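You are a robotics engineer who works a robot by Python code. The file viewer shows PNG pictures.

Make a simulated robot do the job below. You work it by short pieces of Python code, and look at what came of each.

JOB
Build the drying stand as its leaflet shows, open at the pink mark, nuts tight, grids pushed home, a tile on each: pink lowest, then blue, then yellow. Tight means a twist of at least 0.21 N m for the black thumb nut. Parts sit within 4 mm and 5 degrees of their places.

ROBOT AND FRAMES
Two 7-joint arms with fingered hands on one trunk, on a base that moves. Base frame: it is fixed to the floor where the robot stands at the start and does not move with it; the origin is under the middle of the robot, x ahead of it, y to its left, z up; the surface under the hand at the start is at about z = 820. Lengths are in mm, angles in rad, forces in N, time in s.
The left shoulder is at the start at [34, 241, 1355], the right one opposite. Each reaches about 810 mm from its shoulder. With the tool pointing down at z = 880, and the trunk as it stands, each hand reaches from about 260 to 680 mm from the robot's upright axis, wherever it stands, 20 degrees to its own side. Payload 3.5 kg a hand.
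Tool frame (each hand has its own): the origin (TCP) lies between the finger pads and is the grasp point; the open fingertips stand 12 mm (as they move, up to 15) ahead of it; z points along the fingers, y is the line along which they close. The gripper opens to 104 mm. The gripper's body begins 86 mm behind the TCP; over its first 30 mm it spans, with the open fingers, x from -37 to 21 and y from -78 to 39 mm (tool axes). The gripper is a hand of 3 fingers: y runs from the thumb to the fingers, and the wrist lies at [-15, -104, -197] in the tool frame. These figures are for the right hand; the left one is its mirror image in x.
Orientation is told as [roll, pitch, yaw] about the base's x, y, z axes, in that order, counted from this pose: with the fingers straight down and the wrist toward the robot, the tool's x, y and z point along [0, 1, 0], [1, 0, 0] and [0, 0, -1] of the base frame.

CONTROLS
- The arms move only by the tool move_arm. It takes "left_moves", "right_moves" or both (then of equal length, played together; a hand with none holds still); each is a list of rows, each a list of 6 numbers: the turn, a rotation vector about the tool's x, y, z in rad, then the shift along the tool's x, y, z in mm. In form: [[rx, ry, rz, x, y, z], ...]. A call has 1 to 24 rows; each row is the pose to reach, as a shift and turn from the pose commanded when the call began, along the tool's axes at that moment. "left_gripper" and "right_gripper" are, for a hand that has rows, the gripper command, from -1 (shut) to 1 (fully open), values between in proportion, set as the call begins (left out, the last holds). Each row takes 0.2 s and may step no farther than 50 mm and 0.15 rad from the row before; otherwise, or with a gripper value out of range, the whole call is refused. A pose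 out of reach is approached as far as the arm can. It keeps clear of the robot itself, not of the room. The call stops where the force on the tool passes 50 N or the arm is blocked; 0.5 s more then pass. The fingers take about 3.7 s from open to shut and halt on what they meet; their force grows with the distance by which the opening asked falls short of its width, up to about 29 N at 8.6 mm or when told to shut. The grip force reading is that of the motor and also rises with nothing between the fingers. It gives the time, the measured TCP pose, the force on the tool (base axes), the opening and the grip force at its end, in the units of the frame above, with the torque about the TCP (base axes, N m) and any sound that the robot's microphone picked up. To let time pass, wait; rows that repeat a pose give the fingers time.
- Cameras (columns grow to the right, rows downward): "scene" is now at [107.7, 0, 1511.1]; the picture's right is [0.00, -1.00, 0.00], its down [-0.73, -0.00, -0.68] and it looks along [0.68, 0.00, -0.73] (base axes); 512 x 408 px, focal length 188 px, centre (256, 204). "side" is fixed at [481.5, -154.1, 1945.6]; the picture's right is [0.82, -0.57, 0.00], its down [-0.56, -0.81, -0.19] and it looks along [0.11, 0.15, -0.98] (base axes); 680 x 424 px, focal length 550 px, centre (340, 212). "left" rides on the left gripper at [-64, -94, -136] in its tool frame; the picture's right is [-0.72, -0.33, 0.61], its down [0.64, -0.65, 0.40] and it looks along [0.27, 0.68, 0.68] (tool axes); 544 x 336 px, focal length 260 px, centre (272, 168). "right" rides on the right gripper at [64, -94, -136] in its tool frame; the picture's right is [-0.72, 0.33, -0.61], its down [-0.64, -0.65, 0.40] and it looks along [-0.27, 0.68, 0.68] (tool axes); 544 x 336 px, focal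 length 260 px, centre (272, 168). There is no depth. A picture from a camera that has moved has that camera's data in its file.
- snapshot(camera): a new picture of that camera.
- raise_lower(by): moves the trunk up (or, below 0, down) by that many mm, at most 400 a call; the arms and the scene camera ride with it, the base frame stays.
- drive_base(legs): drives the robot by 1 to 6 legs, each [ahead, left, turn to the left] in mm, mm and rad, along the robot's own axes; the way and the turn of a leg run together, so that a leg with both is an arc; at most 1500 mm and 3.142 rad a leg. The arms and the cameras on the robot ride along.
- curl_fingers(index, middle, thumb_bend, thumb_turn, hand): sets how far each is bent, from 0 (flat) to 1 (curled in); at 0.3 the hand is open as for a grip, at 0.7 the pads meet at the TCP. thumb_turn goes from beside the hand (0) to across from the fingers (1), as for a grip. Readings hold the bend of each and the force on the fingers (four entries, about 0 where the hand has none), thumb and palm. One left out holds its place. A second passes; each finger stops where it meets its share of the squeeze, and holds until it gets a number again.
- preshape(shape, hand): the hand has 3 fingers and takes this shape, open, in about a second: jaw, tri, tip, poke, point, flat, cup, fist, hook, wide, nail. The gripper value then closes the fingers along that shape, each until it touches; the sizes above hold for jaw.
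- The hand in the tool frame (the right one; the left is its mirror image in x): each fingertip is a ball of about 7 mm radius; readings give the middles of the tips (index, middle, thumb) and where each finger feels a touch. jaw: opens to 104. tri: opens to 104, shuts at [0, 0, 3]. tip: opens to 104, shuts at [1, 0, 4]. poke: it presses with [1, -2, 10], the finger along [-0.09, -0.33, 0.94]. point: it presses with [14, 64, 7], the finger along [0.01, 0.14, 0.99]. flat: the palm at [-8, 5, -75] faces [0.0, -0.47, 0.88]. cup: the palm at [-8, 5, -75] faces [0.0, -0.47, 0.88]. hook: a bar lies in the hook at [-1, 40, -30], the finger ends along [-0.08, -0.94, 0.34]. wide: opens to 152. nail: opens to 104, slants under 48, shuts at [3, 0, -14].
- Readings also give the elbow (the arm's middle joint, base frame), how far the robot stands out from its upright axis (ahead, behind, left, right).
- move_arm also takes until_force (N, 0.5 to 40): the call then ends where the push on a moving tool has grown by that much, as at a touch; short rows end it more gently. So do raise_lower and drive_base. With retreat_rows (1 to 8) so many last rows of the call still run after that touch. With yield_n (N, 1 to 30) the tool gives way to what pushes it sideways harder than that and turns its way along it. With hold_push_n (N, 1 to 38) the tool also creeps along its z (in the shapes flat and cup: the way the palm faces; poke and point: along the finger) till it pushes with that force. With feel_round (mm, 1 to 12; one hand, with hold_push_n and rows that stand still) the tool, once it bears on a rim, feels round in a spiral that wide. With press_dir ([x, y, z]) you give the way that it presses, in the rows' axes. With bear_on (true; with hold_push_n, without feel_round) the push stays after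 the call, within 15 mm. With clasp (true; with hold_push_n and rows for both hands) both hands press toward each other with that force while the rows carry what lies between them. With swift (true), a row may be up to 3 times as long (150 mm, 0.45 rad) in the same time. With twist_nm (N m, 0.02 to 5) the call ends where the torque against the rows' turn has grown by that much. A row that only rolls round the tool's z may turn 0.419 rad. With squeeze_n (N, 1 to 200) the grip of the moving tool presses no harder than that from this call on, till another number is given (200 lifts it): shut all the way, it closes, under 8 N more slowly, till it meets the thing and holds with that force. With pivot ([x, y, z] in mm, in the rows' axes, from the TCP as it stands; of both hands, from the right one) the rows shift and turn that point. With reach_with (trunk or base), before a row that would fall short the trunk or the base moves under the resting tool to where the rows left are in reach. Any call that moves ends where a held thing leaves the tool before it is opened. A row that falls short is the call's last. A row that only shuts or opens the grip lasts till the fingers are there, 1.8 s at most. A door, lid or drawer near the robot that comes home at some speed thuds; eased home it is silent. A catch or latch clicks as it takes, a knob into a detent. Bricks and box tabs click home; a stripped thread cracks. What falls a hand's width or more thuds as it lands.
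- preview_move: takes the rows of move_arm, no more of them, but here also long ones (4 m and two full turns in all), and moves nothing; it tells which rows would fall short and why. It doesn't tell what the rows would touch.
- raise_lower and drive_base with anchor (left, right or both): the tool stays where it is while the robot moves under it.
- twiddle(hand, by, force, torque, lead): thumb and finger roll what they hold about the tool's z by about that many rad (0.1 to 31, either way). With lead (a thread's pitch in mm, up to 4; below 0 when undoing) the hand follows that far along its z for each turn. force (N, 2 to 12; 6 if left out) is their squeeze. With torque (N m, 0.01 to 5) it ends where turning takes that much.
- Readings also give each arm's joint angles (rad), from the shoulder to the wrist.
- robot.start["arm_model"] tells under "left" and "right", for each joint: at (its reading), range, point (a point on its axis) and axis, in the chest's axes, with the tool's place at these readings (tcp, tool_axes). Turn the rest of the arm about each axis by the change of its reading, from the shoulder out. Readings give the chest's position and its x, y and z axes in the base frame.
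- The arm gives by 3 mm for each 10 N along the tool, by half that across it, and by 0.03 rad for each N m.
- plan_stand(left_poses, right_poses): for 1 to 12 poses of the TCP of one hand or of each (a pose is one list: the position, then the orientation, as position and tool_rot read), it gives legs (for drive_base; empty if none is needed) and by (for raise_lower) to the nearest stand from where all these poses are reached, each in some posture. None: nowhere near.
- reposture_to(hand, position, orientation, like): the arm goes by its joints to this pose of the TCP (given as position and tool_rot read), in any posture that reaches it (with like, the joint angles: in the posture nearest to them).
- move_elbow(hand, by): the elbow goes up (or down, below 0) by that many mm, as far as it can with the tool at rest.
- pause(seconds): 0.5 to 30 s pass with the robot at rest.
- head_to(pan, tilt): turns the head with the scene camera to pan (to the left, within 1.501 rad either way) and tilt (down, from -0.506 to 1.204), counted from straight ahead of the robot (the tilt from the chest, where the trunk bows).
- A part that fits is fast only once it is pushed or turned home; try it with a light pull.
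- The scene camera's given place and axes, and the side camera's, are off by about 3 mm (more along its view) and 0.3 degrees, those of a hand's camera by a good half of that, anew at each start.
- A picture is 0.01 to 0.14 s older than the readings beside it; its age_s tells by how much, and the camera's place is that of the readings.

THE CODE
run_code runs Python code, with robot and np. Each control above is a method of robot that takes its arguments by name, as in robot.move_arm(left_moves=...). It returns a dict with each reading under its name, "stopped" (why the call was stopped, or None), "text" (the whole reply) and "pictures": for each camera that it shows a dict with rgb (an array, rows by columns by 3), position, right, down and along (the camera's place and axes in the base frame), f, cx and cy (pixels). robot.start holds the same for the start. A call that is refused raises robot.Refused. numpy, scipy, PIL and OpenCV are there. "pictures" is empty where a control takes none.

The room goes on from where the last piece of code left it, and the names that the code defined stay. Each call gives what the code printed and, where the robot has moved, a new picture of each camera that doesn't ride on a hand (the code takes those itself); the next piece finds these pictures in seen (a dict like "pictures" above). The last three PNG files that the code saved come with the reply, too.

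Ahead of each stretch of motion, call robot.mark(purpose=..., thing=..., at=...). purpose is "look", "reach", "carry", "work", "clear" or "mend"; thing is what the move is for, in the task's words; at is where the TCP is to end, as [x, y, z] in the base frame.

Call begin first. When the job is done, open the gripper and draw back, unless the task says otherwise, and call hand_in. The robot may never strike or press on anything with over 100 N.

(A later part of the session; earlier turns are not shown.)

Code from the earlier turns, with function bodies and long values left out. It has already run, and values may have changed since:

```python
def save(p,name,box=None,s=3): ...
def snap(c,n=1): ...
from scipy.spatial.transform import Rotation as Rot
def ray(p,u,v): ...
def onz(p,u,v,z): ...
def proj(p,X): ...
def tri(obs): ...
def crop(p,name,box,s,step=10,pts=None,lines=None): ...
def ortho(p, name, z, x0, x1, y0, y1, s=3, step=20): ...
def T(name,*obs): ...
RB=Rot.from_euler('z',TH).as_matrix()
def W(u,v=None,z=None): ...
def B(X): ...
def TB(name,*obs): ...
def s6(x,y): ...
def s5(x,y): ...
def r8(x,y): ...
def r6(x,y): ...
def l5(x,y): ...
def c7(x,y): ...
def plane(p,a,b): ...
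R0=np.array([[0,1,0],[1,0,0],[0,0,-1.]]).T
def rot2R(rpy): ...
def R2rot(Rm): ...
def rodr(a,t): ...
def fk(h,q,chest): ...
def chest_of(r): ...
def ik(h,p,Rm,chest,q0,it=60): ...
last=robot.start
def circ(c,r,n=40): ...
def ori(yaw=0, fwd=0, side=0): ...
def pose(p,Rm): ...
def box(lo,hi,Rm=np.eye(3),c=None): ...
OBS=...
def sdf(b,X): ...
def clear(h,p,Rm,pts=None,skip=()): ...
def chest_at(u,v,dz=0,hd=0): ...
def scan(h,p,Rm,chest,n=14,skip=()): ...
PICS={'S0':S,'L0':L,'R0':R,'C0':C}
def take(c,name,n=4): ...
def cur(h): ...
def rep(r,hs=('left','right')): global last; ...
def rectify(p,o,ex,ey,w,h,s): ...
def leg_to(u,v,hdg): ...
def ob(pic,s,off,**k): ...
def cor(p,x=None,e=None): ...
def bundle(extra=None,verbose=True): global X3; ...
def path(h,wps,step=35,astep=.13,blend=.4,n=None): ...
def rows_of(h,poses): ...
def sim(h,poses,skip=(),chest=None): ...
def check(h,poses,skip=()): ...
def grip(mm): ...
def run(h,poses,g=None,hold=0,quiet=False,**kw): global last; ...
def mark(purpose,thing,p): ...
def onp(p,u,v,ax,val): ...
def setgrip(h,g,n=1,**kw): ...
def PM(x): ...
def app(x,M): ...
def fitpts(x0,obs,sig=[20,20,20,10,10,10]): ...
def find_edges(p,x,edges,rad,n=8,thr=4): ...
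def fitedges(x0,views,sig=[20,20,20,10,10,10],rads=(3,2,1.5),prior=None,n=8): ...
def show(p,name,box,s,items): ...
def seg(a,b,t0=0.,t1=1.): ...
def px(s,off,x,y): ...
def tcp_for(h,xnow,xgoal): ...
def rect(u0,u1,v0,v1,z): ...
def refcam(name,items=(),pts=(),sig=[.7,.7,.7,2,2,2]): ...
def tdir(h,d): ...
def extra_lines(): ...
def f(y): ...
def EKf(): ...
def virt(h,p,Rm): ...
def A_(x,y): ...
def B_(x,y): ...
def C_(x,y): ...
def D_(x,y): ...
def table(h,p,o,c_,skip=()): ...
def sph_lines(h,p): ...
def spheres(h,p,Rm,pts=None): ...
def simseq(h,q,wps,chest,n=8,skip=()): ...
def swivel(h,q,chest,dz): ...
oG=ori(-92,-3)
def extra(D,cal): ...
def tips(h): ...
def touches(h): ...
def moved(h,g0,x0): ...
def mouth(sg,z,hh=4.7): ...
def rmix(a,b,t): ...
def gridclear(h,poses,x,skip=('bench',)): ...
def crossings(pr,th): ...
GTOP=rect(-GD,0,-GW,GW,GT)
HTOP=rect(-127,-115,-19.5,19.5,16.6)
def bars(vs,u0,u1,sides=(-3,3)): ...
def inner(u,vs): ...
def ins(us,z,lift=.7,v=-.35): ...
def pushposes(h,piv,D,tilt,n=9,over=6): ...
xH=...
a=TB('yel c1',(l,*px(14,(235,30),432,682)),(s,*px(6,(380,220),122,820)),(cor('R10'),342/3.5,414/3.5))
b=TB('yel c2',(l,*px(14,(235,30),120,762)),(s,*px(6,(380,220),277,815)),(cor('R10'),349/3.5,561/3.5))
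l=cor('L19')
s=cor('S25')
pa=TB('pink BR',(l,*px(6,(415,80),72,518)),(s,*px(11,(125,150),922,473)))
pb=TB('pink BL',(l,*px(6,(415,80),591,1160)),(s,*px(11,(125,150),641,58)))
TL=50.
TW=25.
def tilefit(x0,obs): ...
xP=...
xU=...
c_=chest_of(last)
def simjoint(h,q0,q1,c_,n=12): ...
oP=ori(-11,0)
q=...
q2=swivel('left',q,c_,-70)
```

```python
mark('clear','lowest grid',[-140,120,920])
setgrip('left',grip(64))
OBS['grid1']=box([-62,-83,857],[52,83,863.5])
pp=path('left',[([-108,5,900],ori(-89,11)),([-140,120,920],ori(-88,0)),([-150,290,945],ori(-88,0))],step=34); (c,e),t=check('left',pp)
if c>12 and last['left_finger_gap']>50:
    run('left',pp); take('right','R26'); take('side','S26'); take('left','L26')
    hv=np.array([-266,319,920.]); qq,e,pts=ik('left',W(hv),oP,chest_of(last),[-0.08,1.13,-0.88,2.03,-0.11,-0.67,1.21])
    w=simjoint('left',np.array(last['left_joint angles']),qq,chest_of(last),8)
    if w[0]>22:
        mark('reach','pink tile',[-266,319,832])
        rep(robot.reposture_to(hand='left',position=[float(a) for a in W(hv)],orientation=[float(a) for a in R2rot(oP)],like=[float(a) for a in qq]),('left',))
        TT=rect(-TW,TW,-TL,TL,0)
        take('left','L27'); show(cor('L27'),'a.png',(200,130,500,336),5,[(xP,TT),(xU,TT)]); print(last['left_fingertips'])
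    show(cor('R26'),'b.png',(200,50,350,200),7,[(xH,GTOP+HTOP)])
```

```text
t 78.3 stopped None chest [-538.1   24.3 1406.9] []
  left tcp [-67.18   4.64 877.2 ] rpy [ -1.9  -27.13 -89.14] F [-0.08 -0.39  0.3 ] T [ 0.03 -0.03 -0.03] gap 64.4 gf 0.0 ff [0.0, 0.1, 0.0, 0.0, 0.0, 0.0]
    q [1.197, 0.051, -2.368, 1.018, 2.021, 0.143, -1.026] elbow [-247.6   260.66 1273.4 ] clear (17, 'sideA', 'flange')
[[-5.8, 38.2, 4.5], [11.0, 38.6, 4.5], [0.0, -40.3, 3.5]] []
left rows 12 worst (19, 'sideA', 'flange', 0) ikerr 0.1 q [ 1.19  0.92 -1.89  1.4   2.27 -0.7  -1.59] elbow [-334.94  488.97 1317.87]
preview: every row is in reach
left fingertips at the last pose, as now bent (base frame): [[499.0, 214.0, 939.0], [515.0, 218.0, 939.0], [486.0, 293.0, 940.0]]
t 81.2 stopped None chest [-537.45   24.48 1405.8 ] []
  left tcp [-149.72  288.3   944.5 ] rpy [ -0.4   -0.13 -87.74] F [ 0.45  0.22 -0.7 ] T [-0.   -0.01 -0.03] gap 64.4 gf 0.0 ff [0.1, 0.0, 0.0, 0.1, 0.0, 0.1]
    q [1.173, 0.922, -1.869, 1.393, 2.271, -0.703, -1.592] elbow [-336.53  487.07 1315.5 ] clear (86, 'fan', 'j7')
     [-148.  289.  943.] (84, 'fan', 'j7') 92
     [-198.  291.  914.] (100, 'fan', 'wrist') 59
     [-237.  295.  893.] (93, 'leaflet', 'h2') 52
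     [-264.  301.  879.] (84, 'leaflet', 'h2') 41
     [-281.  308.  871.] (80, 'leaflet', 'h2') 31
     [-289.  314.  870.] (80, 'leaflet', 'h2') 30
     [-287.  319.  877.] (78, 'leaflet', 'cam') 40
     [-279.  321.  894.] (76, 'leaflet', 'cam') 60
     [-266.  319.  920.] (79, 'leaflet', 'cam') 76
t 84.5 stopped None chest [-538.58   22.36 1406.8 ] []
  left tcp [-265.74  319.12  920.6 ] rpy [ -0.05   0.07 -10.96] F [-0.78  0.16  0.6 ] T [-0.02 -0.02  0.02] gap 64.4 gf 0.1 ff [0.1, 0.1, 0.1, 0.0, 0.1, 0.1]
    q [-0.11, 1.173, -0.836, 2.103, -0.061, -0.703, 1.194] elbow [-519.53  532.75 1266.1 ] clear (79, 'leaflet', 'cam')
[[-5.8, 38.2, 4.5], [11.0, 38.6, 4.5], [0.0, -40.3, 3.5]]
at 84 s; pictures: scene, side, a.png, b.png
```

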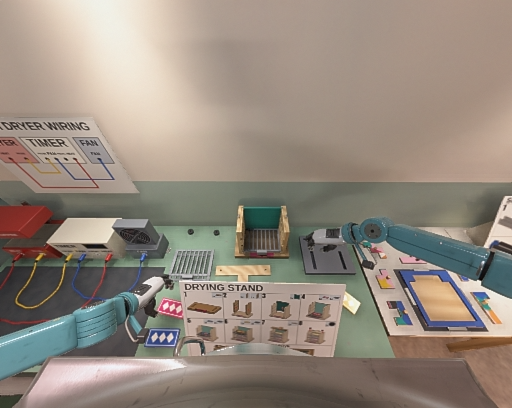

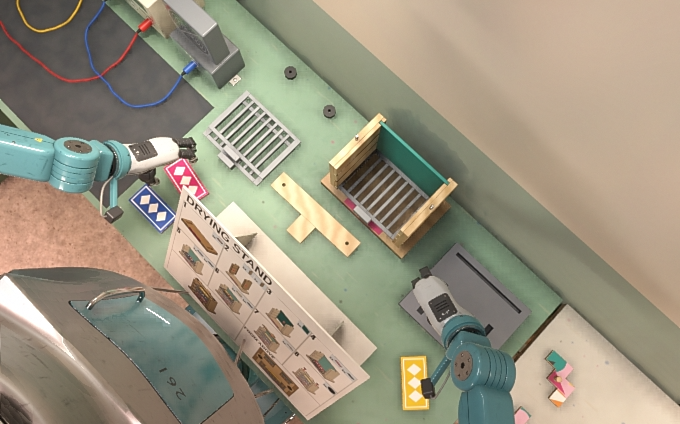

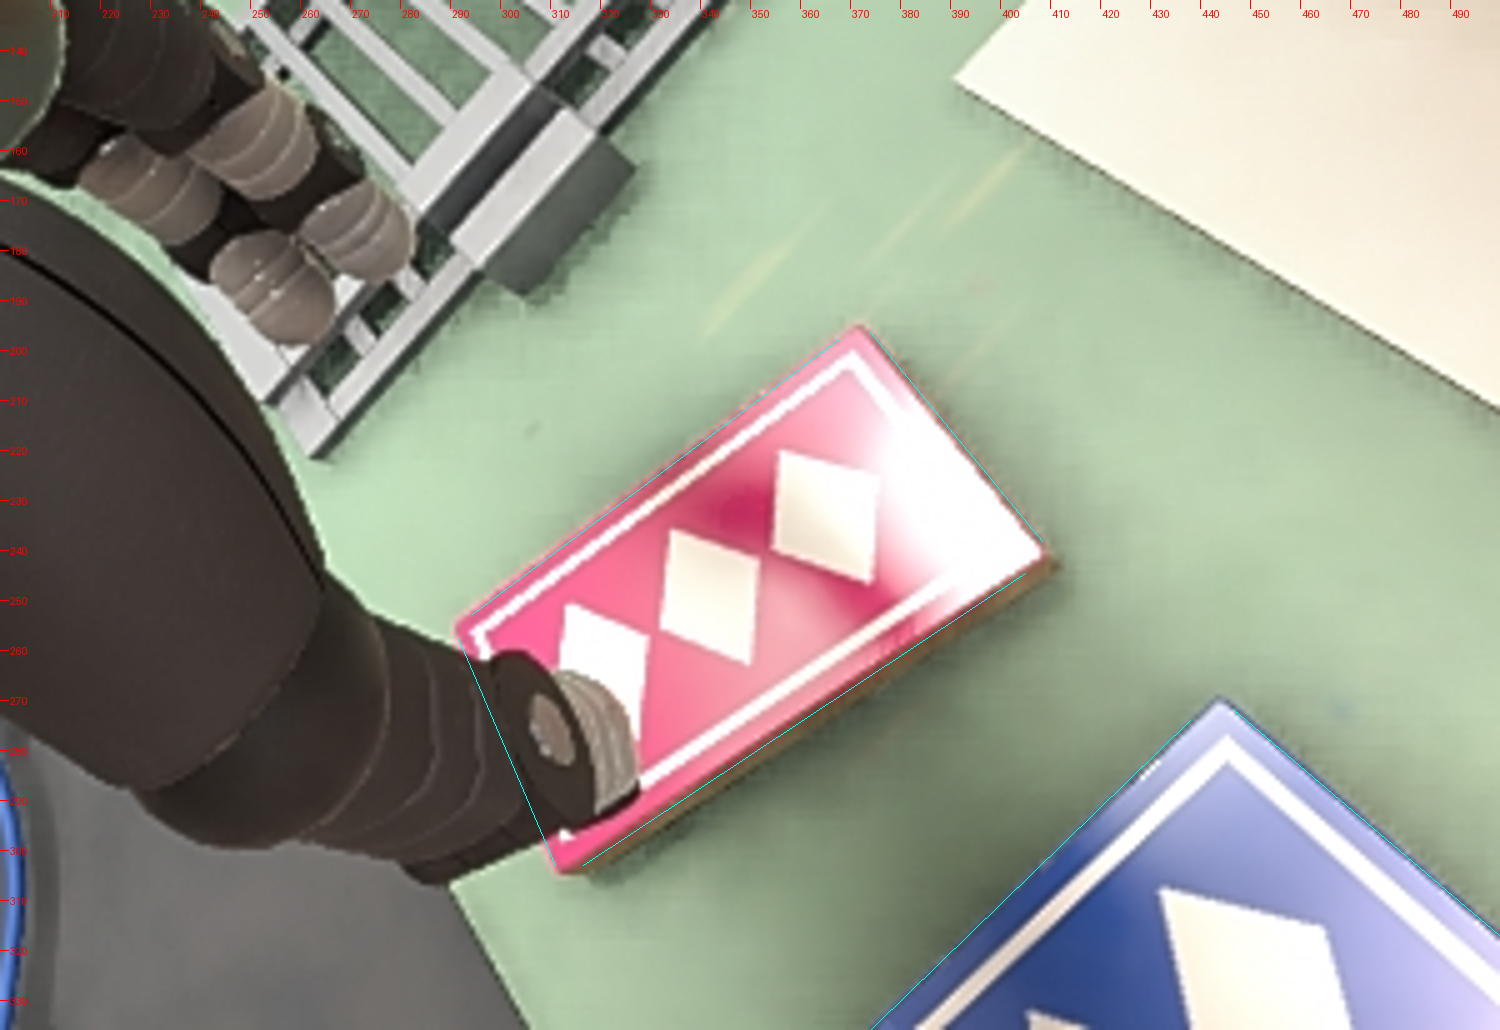

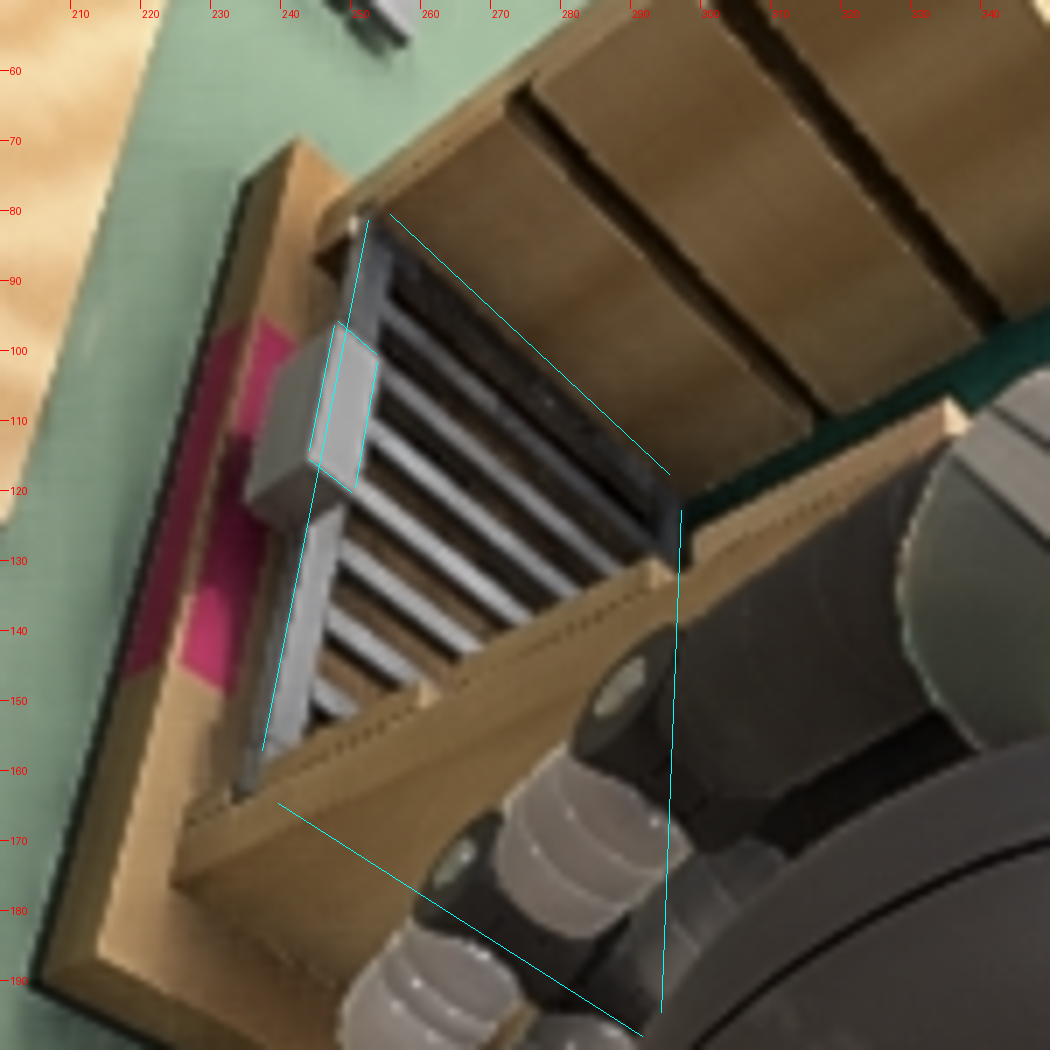

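```python
oP=ori(-11,.8); pt=np.array([-265.2,318.5,0])
run('left',path('left',[(pt+[0,0,842],oP)],step=24),quiet=True)
run('left',[(W(pt+[0,0,z]),oP) for z in (838,835,833,831.5,830,828.5)],until_force=2); print(tips('left'),touches('left'))
take('left','L28'); show(cor('L28'),'a.png',(170,110,400,336),5,[(xP,TT)])
```

```text
t 87.6 stopped stopped in row 6 (left hand): the force on the tool changed by as much as was asked; the commanded pose now lies on the row's line, as far along as the tool got chest [-538.49   22.34 1406.8 ] []
  left tcp [-264.48  318.77  832.2 ] rpy [  0.02  -0.82 -10.96] F [-0.04 -0.2   0.4 ] T [-0.03  0.01  0.01] gap 64.8 gf 0.0 ff [0.0, 0.0, 0.0, 0.0, 0.2, 0.1]
    q [-0.124, 0.93, -0.838, 1.747, -0.225, -0.517, 1.182] elbow [-533.04  492.   1207.6 ] clear (46, 'leaflet', 'cam')
[[-228.02  305.81  828.22]
 [-224.43  322.23  828.27]
 [-303.99  326.44  828.14]] [None, None, array([-309.3,  324.2,  820. ])]
at 88 s; pictures: scene, side, a.png
```

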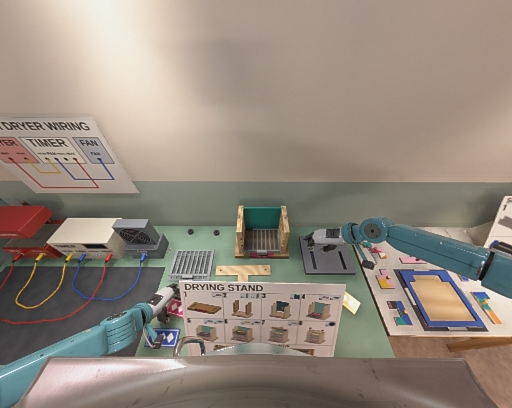

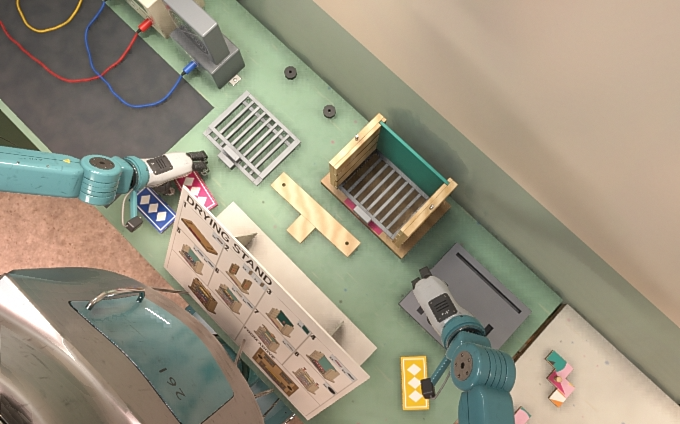

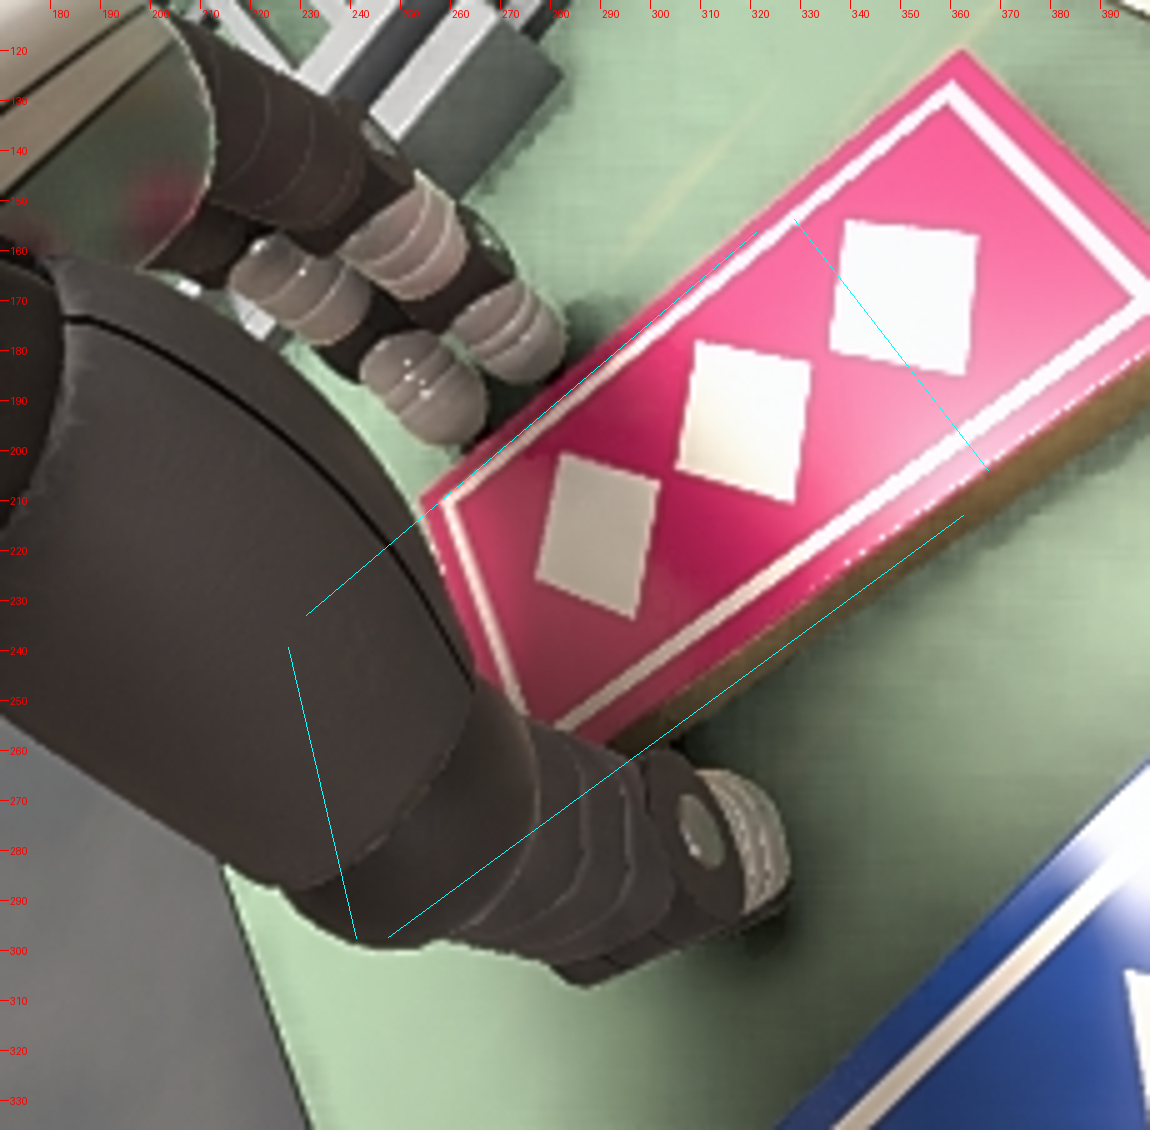

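```python
l=cor('L28'); take('side','S28'); take('scene','C28')
xP2=tilefit(xP+[0,-30,0,0,0,0],[(l,m,px(5,(170,110),*a)) for m,a in [([TW,TL,0],(417,499)),([TW,-TL,0],(963,45)),([0,0,0],(744,418))]])
xP2=fitedges(xP2,[(l,[TT[1],seg(*TT[3],.3,1),TT[0]])],sig=[20,20,.3,.05,.05,20]); print(xP2-xP)
d=np.abs(PICS['S28']['rgb'].astype(int)-PICS['S26']['rgb']).max(2); save(np.clip(d*3,0,255).astype(np.uint8),'b.png',None,2)
show(l,'a.png',(0,0,544,336),2.5,[(xP2,TT),(xU,TT)])
for off in (0,6,12):
    pn=app(xP2,[.7,off,0]); pn[2]=833; print(pn); sim('left',path('left',[(pn,ori(xP2[5],.8))],step=10))
```

```text
pts fit [-268.84  288.61  829.79    0.01   -0.    -12.1 ] sd [0.45 0.18 0.53 0.05 0.05 0.26] res [-0.1 -0.1 -0.1 -0.   0.2  0.2]
edge fit [-268.37  288.7   829.38    0.02    0.01  -11.89] sd [0.34 0.15 0.5  0.05 0.05 0.23] n 24 rms 0.39
[ -2.56 -29.82  -0.57   0.01   0.01  -0.88]
[-267.69  288.56  833.  ]
left rows 5 worst (29, 'leaflet', 'cam', 4) ikerr 0.0 q [-0.11  0.88 -0.86  1.78 -0.24 -0.58  1.15] elbow [-529.1   481.52 1196.94]
[-266.45  294.43  833.  ]
left rows 4 worst (32, 'leaflet', 'cam', 3) ikerr 0.0 q [-0.11  0.89 -0.86  1.77 -0.23 -0.56  1.16] elbow [-528.42  484.   1199.53]
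[-265.21  300.3   833.  ]
left rows 3 worst (35, 'leaflet', 'cam', 2) ikerr 0.0 q [-0.11  0.9  -0.86  1.76 -0.23 -0.55  1.16] elbow [-527.72  486.4  1202.09]
at 88 s; pictures: b.png, a.png
```

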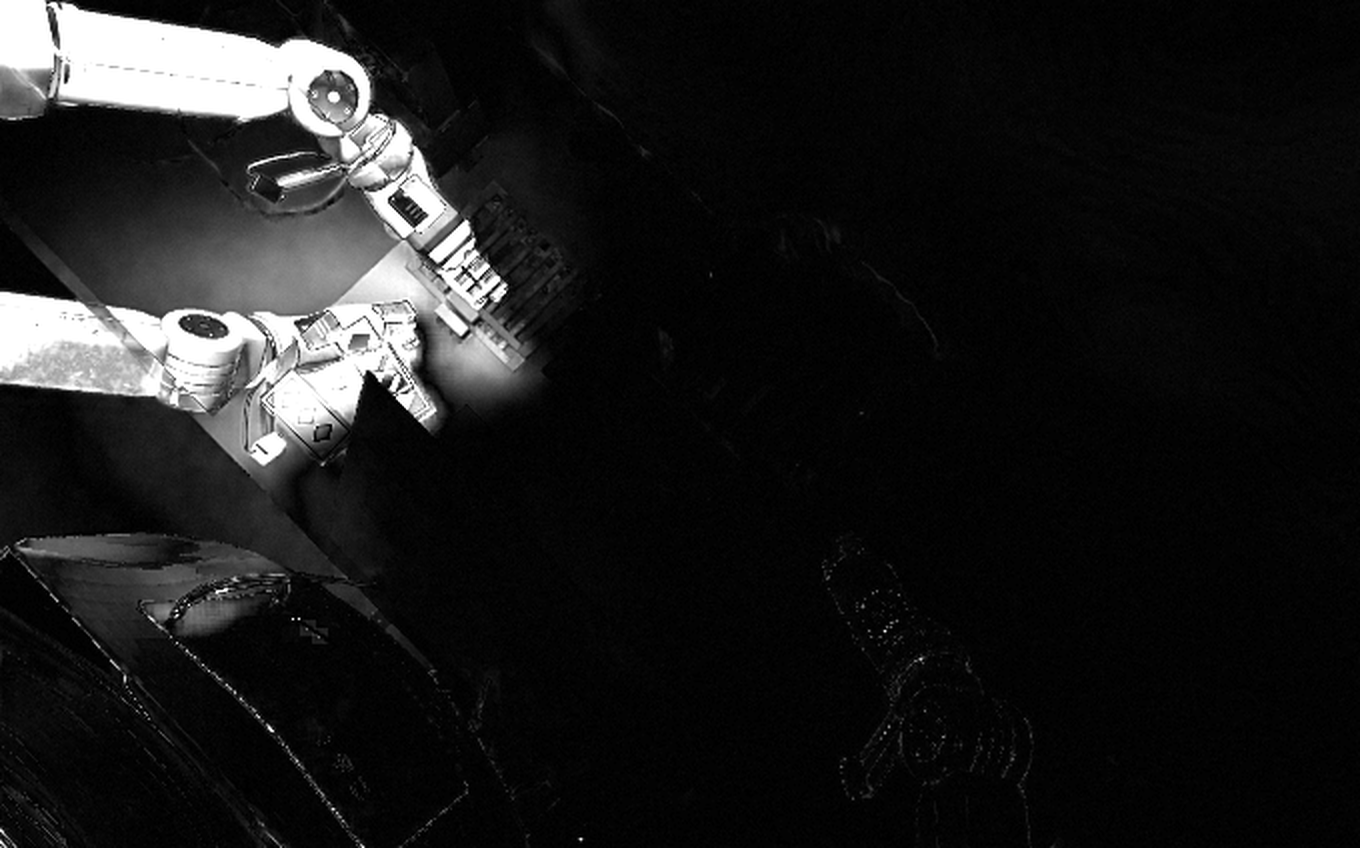

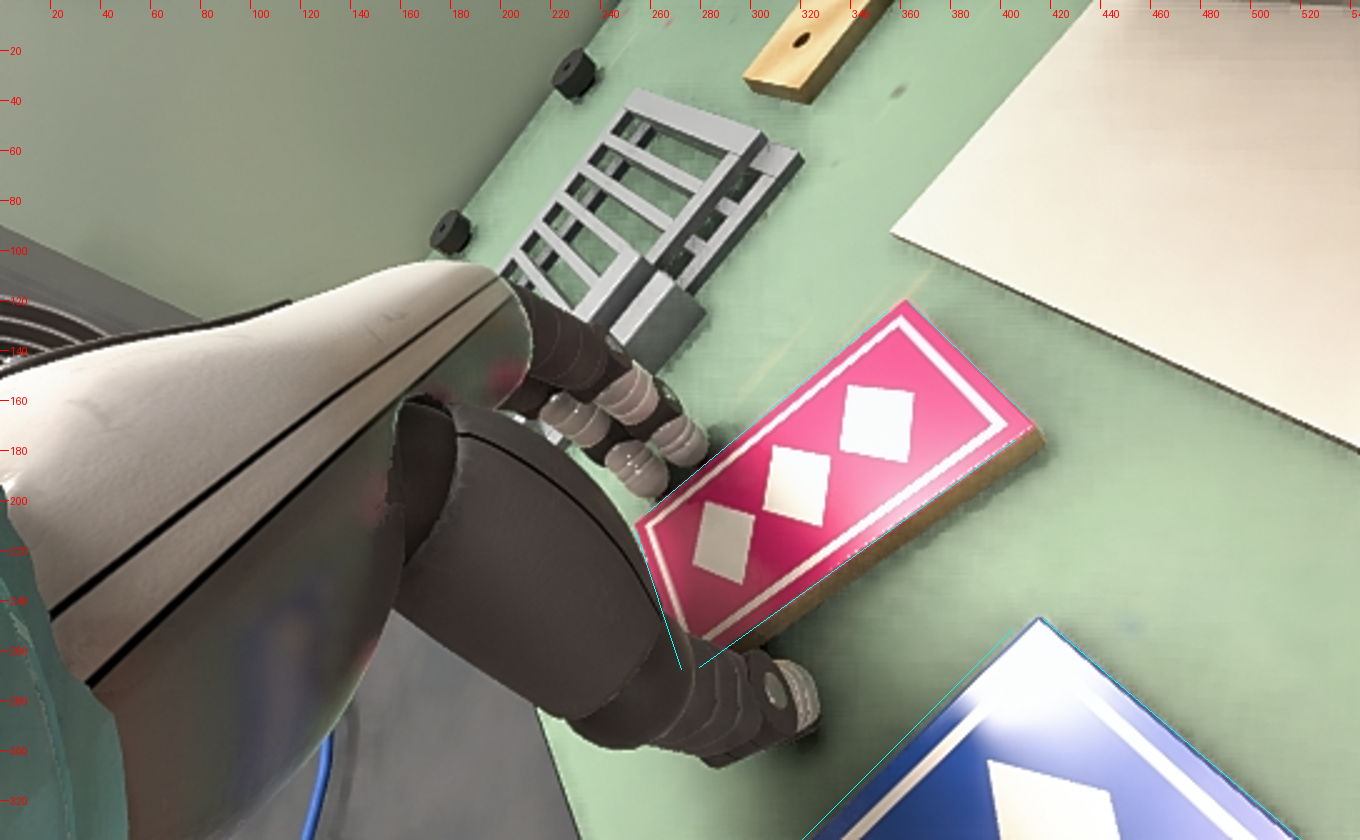

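```python
pn=app(xP2,[.7,0,0]); pn[2]=832.5; oP=ori(xP2[5],.8); p0=B(cur('left')[0])
mark('reach','pink tile',pn)
run('left',[(W(p0+(pn-p0)*t+[a,0,z]),oP) for t,z,a in ((.15,2,1),(.5,2.5,1),(.85,2,0),(1,0,0))],quiet=True)
setgrip('left',-1,squeeze_n=12); print(tips('left'),touches('left'))
take('left','L29'); l=cor('L29')
ET=[TT[0],seg(*TT[1],0,.25),seg(*TT[3],.68,1)]
xP3=fitedges(xP2,[(l,ET)],sig=[20,20,.3,.05,.05,20],rads=(4,2,1.5)); show(l,'a.png',(170,110,400,336),5,[(xP3,TT)])
```

```text
t 90.2 stopped None chest [-538.37   22.42 1406.8 ] []
  left tcp [-268.26  289.04  832.6 ] rpy [  0.01  -0.76 -11.94] F [-0.67  0.23  0.  ] T [0.   0.01 0.01] gap 44.9 gf 12.1 ff [6.9, 4.3, 0.0, 0.0, 11.1, 0.1]
    q [-0.117, 0.878, -0.859, 1.778, -0.237, -0.581, 1.145] elbow [-530.66  482.96 1195.7 ] clear (30, 'leaflet', 'cam')
[[-6.7, 28.2, 4.5], [10.5, 29.2, 4.0], [0.4, -31.3, 2.5]] ['left_touch: [[-6.4, 23.9, 3.9], [10.9, 24.3, 4.1], [0.3, -25.9, 2.7]]']
[[-241.99  276.65  828.45]
 [-237.47  293.27  829.01]
 [-298.76  295.9   829.69]] [array([-246.1,  277.8,  829. ]), array([-242.2,  294.7,  828.8]), array([-293.5,  294.7,  829.6])]
edge fit [-262.8   288.65  820.      0.02    0.03  -12.48] sd [0.52 0.14 0.7  0.05 0.05 0.46] n 24 rms 0.5
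at 90 s; pictures: scene, side, a.png
```

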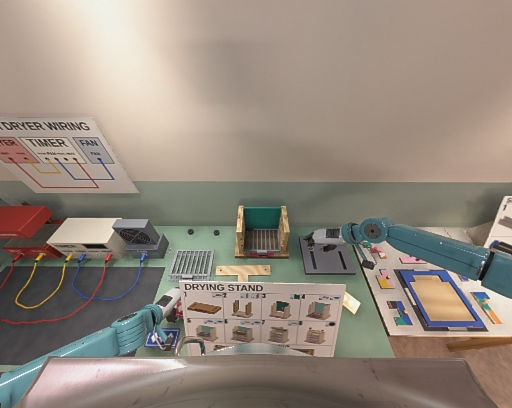

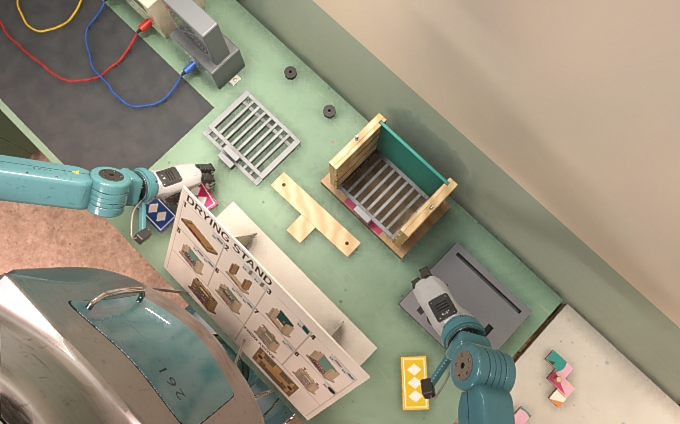

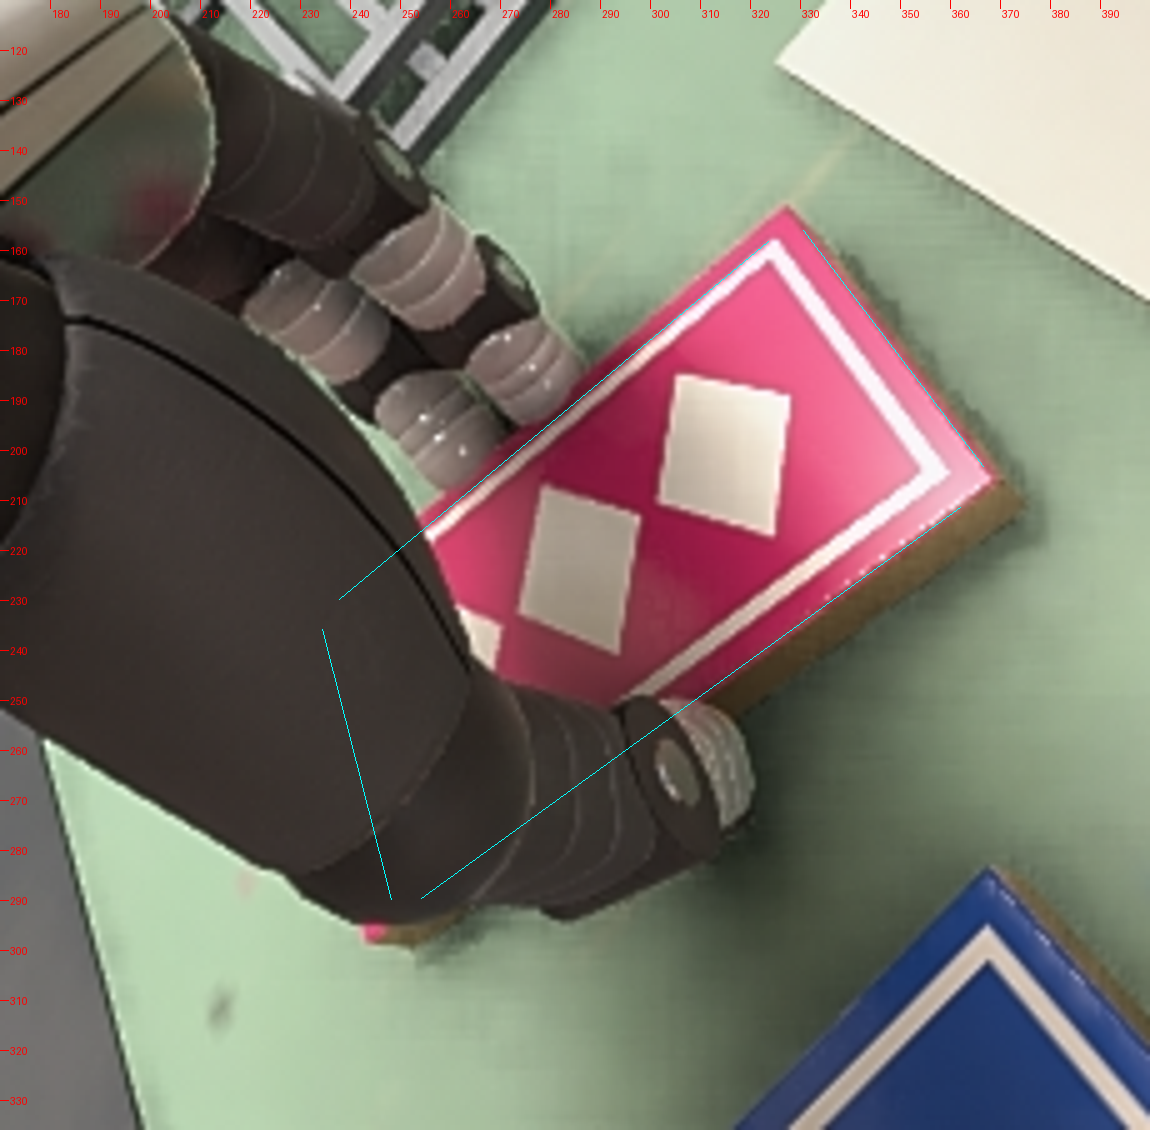

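```python
rep(robot.move_arm(left_moves=[[0]*6]*4,hold_push_n=6,squeeze_n=2),('left',)); print(tips('left'),touches('left'))
rep(robot.move_arm(left_moves=[[0]*6]*2,squeeze_n=10),('left',)); print(tips('left'),touches('left'))
p0=B(cur('left')[0]); mark('carry','pink tile',[-13,0,875])
run('left',[(W(p0+[0,0,z]),oP) for z in (6,14,24)]); print(tips('left'),touches('left'))
take('left','L30'); l=cor('L30')
def ETf(sg=1):
    E=[]
    for d in (0,):
        T_=rect(-TW+d,TW-d,-TL+d,TL-d,0); E+=[T_[0],seg(*T_[1],0,.25),seg(*T_[3],.68,1)]
    for c in (0,-25):
        k=11.6; Dm=[[k*1.16,c,0],[0,c+k,0],[-k*1.16,c,0],[0,c-k,0]]; E+=[seg(Dm[i],Dm[(i+1)%4],.15,.85) for i in range(4)]
    return [[np.array(a)*[1,sg,1] for a in e] for e in E]
l28=cor('L28'); t,Rm=PM(xP2); print([(Rm.T@(B(onz(l28,*px(5,(170,110),*a),t[2]))-t)).round(1) for a in [(695,340),(812,361),(794,503),(675,468),(846,219),(979,236),(967,376),(829,349)]])
crop(l,'a.png',(170,110,400,336),5)
```

```text
t 91.4 stopped None chest [-538.64   22.06 1406.9 ] []
  left tcp [-266.82  287.53  832.1 ] rpy [  0.06  -0.54 -12.  ] F [-0.51  0.51  8.1 ] T [0.04 0.22 0.  ] gap 45.3 gf 2.2 ff [1.9, 1.8, 0.0, 0.1, 10.4, 0.1]
    q [-0.108, 0.876, -0.864, 1.775, -0.227, -0.583, 1.138] elbow [-526.33  480.67 1194.7 ] clear (27, 'leaflet', 'cam')
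[[-240.59  275.12  827.83]
 [-236.04  291.74  828.39]
 [-299.7   294.32  828.6 ]] [array([-246.2,  277.3,  827.8]), array([-242.2,  293.8,  828.3]), array([-299.4,  293. ,  824.5])]
t 92.1 stopped None chest [-538.51   22.24 1406.8 ] []
  left tcp [-267.31  287.63  832.1 ] rpy [ -0.02  -0.64 -12.05] F [0.86 0.75 5.1 ] T [ 0.06  0.14 -0.08] gap 44.0 gf 10.2 ff [5.6, 4.0, 0.0, 0.1, 12.8, 0.0]
    q [-0.11, 0.876, -0.864, 1.775, -0.229, -0.583, 1.14] elbow [-527.44  482.22 1195.2 ] clear (28, 'leaflet', 'cam')
[[-241.18  277.15  827.9 ]
 [-237.35  291.77  828.43]
 [-299.11  294.63  828.44]] [array([-246.2,  278.4,  829.1]), array([-242.2,  293.8,  828. ]), array([-296.8,  292.6,  825. ])]
t 93.1 stopped None chest [-538.37   22.42 1406.8 ] []
  left tcp [-266.28  288.75  853.2 ] rpy [ -0.04  -0.75 -12.  ] F [-0.98  0.2  -0.3 ] T [ 0.   -0.04 -0.02] gap 43.6 gf 9.9 ff [5.7, 3.6, 0.0, 0.1, 9.3, 0.0]
    q [-0.122, 0.927, -0.852, 1.871, -0.197, -0.635, 1.133] elbow [-527.67  492.87 1206.4 ] clear (37, 'leaflet', 'cam')
[[-239.37  277.52  849.26]
 [-236.3   292.92  849.59]
 [-297.68  294.2   849.38]] [array([-244.7,  278. ,  849. ]), array([-242. ,  294.7,  849.7]), array([-294.3,  293.8,  849.4])]
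[array([14.8,  0.3,  0. ]), array([  0.5, -11.3,   0. ]), array([-14.,   0.,  -0.]), array([ 0.5, 11.3, -0. ]), array([ 14.6, -25.2,   0. ]), array([ -0.2, -36.1,   0. ]), array([-14.2, -25. ,   0. ]), array([  0.3, -13.8,   0. ])]
at 93 s; pictures: scene, side, a.png
```

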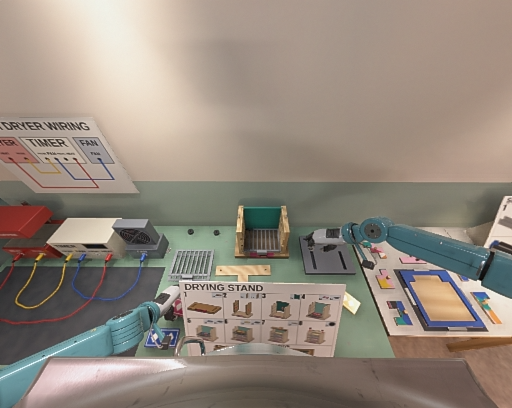

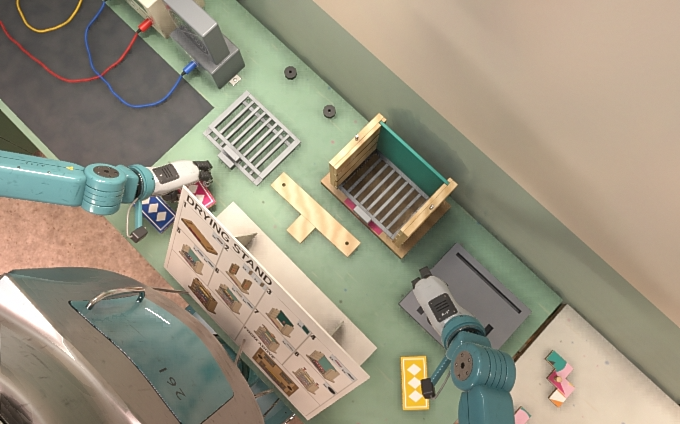

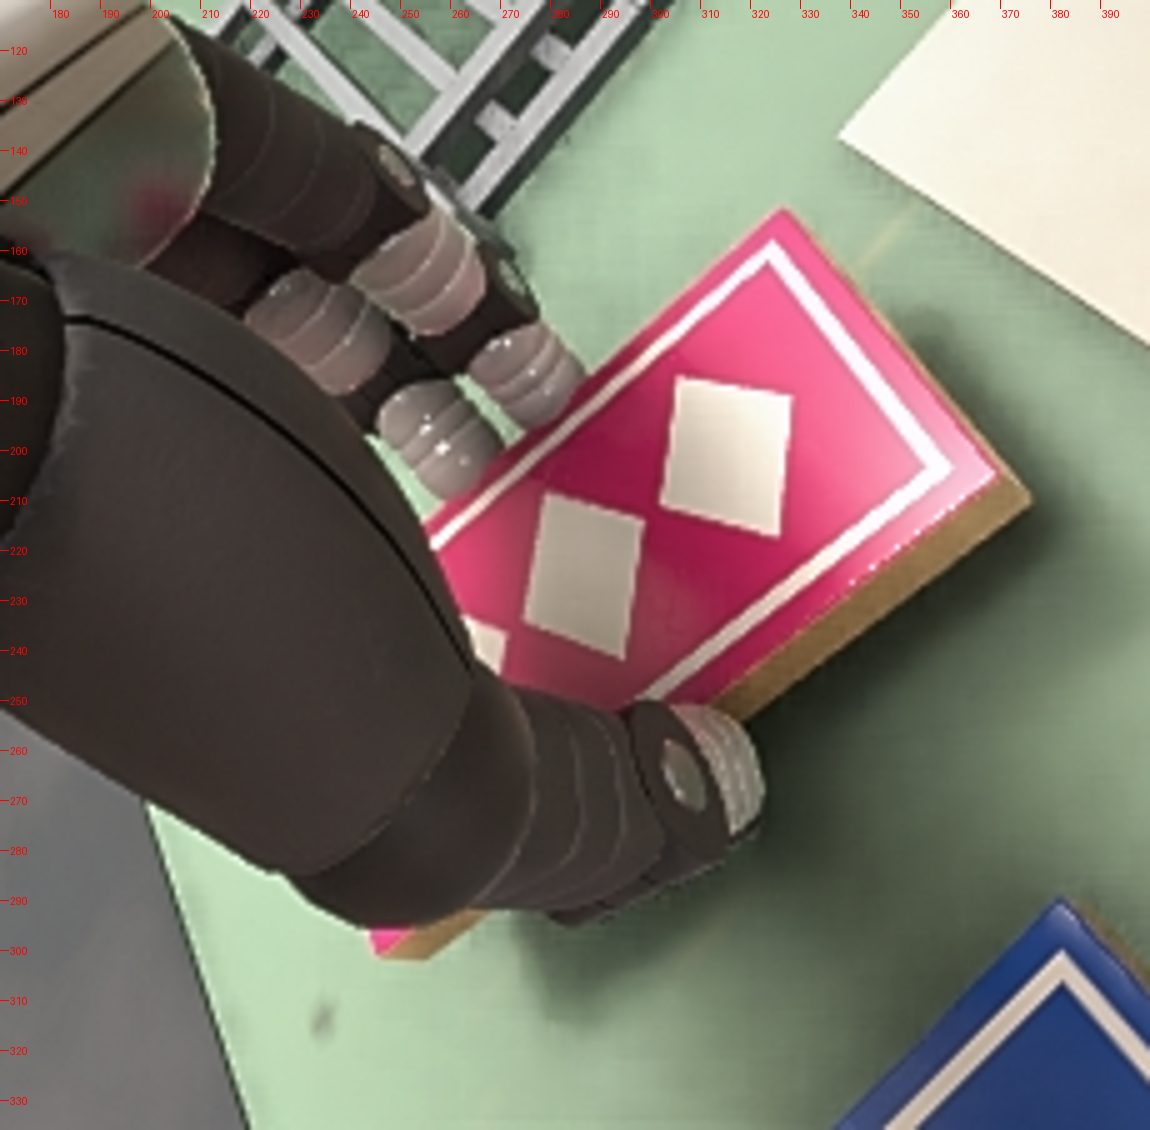

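```python
def ETf(sg=1):
    T_=rect(-TW,TW,-TL,TL,0); E=[seg(*T_[1],0,.25),seg([-TW,-48,-9.6],[-TW,-18,-9.6])]
    for c in (0,-25):
        Dm=[[14.3,c,0],[0,c+11.2,0],[-14.3,c,0],[0,c-11.2,0]]; E+=[seg(Dm[i],Dm[(i+1)%4],.15,.85) for i in range(4)]
    return [[np.array(a)*[1,sg,1] for a in e] for e in E]
ET=ETf()
x=fitpts(xP2+[0,0,21,0,0,0],[(l,m,px(5,(170,110),*a)) for m,a in [([-TW,TL,0],(377,958)),([TW,-TL,0],(783,204)),([-TW,-TL,0],(999,473)),([0,0,0],(585,572))]])
xT=fitedges(x,[(l,ET)],rads=(2,1.5),sig=[1,1,1,1,1,1])
TU=-13.0
g=tcp_for('left',xT,[TU,-.3,863.4+9.6+10,0,0,-.1]); print(g[0],np.degrees(Rot.from_matrix(RB.T@g[1]@R0.T).as_euler('XYZ')))
def tileclear(h,poses,x):
    g0=cur(h); M=np.array([[u,v,-9.6] for u in (-25,0,25) for v in np.linspace(-50,50,11)]); X=np.vstack([(W(app(x,M))-g0[0])@g0[1],[[a,50,-35] for a in(-24,24)],[[0,-58,-25]]]); best=(1e9,)
    for i,(p,Rm) in enumerate(poses[1:-1]):
        for k,b in OBS.items():
            d=sdf(b,B(X@Rm.T+p)).min()
            if d<best[0]: best=(round(float(d),1),k,i+1)
    print('tile clear',best); return best[0]
pa_=path('left',[([-200,300,905],oP),([-80,225,1055],g[1]),([-20,0,1062],g[1]),(g[0]+[0,0,90],g[1]),g],step=32,blend=.35); check('left',pa_); tileclear('left',pa_,xT)
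pb_=path('left',[([-190,295,915],oP),([-130,200,975],g[1]),([-128,-2,975],g[1]),(g[0]+[0,0,70],g[1]),g],step=32,blend=.35); check('left',pb_); tileclear('left',pb_,xT)
```

```text
pts fit [-268.7   288.14  851.17   -1.32    1.38  -11.12] sd [0.4  0.16 0.51 0.61 0.81 0.33] res [ 0.  0.  0.  0.  0.  0. -0. -0.]
edge fit [-268.79  288.12  851.88   -0.02    1.37  -10.97] sd [0.26 0.09 0.34 0.36 0.41 0.24] n 80 rms 0.11
[-10.68   0.78 884.38] [ 0.24 -2.11 -1.12]
left rows 23 worst (-4, 'leaflet', 'cam', 4) ikerr 0.1 q [ 0.77 -0.19 -1.13  0.6  -0.03 -0.79  1.14] elbow [-312.27  181.9  1200.01]
preview: every row is in reach
left fingertips at the last pose, as now bent (base frame): [[716.0, -2.0, 883.0], [713.0, 14.0, 883.0], [656.0, -8.0, 881.0]]
tile clear (13.5, 'back', 20)
left rows 20 worst (-15, 'leaflet', 'cam', 4) ikerr 0.1 q [ 0.74 -0.2  -1.03  0.6  -0.1  -0.79  1.09] elbow [-317.01  178.85 1196.57]
preview: every row is in reach
left fingertips at the last pose, as now bent (base frame): [[716.0, -2.0, 883.0], [713.0, 14.0, 883.0], [656.0, -8.0, 881.0]]
tile clear (13.5, 'back', 18)
at 93 s; pictures: scene, side
```

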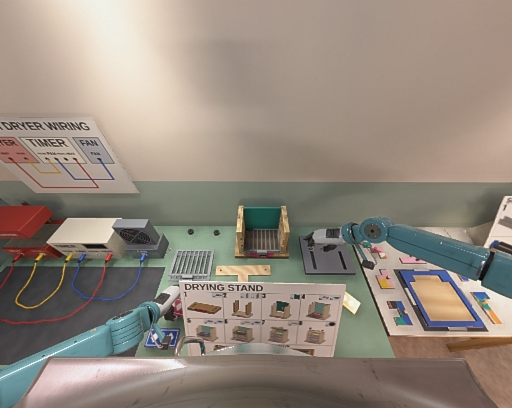

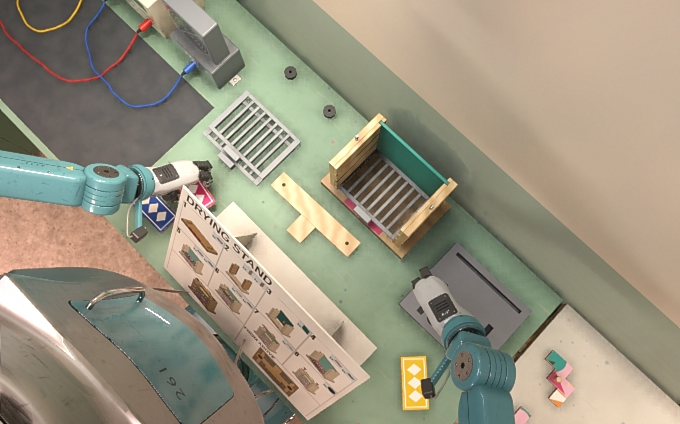

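```python
xT[4]=.6; g=tcp_for('left',xT,[TU,-.3,863.4+9.6+10,0,0,-.1])
pp=path('left',[([-235,322,895],oP),([-125,318,1000],rmix(oP,g[1],.3)),([-60,190,1062],g[1]),([-18,0,1062],g[1]),(g[0]+[0,0,90],g[1]),g],step=33,blend=.4); (c,e),t=check('left',pp); tc=tileclear('left',pp,xT)
if c>18 and tc>10:
    g0=cur('left'); run('left',pp); print(tips('left'),touches('left')); x=moved('left',g0,xT); print(x)
    take('left','L31');take('right','R31');take('side','S31')
    l=cor('L31'); xT=fitedges(x,[(l,ET)],rads=(2,1.5),sig=[1,1,1,1,1,1])
    show(l,'a.png',(130,60,460,336),4,[(xT,TT),(xH,GTOP+HTOP+bars([-54,-36],-106,-8))]); show(cor('R31'),'b.png',(200,50,350,200),7,[(xT,TT),(xH,HTOP)])
```

```text
left rows 23 worst (24, 'back', 'h3', 21) ikerr 0.1 q [ 0.78 -0.19 -1.16  0.59  0.02 -0.79  1.14] elbow [-309.41  180.91 1203.31]
preview: every row is in reach
left fingertips at the last pose, as now bent (base frame): [[716.0, -2.0, 882.0], [713.0, 14.0, 882.0], [656.0, -8.0, 882.0]]
tile clear (13.0, 'back', 20)
t 98.2 stopped None chest [-538.27   22.4  1407.2 ] []
  left tcp [-10.86   3.32 884.7 ] rpy [ 0.32 -1.55 -0.99] F [ 0.12  0.08 -1.  ] T [ 0.02 -0.01  0.01] gap 44.4 gf 9.6 ff [5.7, 3.9, 0.1, 0.0, 9.6, 0.0]
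    q [0.864, -0.157, -1.44, 0.609, 0.208, -0.791, 1.276] elbow [-296.65  189.36 1210.  ] clear (24, 'back', 'h3')
[[ 17.75  -2.55 881.14]
 [ 17.82  13.15 881.53]
 [-42.67   2.7  880.43]] [array([ 12.1,  -2.4, 881.3]), array([ 12.3,  14.2, 881.6]), array([-37.9,   3.2, 879.9])]
[-13.18   2.24 883.34   0.14  -0.21   0.04]
edge fit [-14.32   1.2  882.62   1.45  -0.47  -0.83] sd [0.25 0.13 0.34 0.39 0.42 0.25] n 80 rms 0.11
at 98 s; pictures: scene, side, a.png, b.png
```

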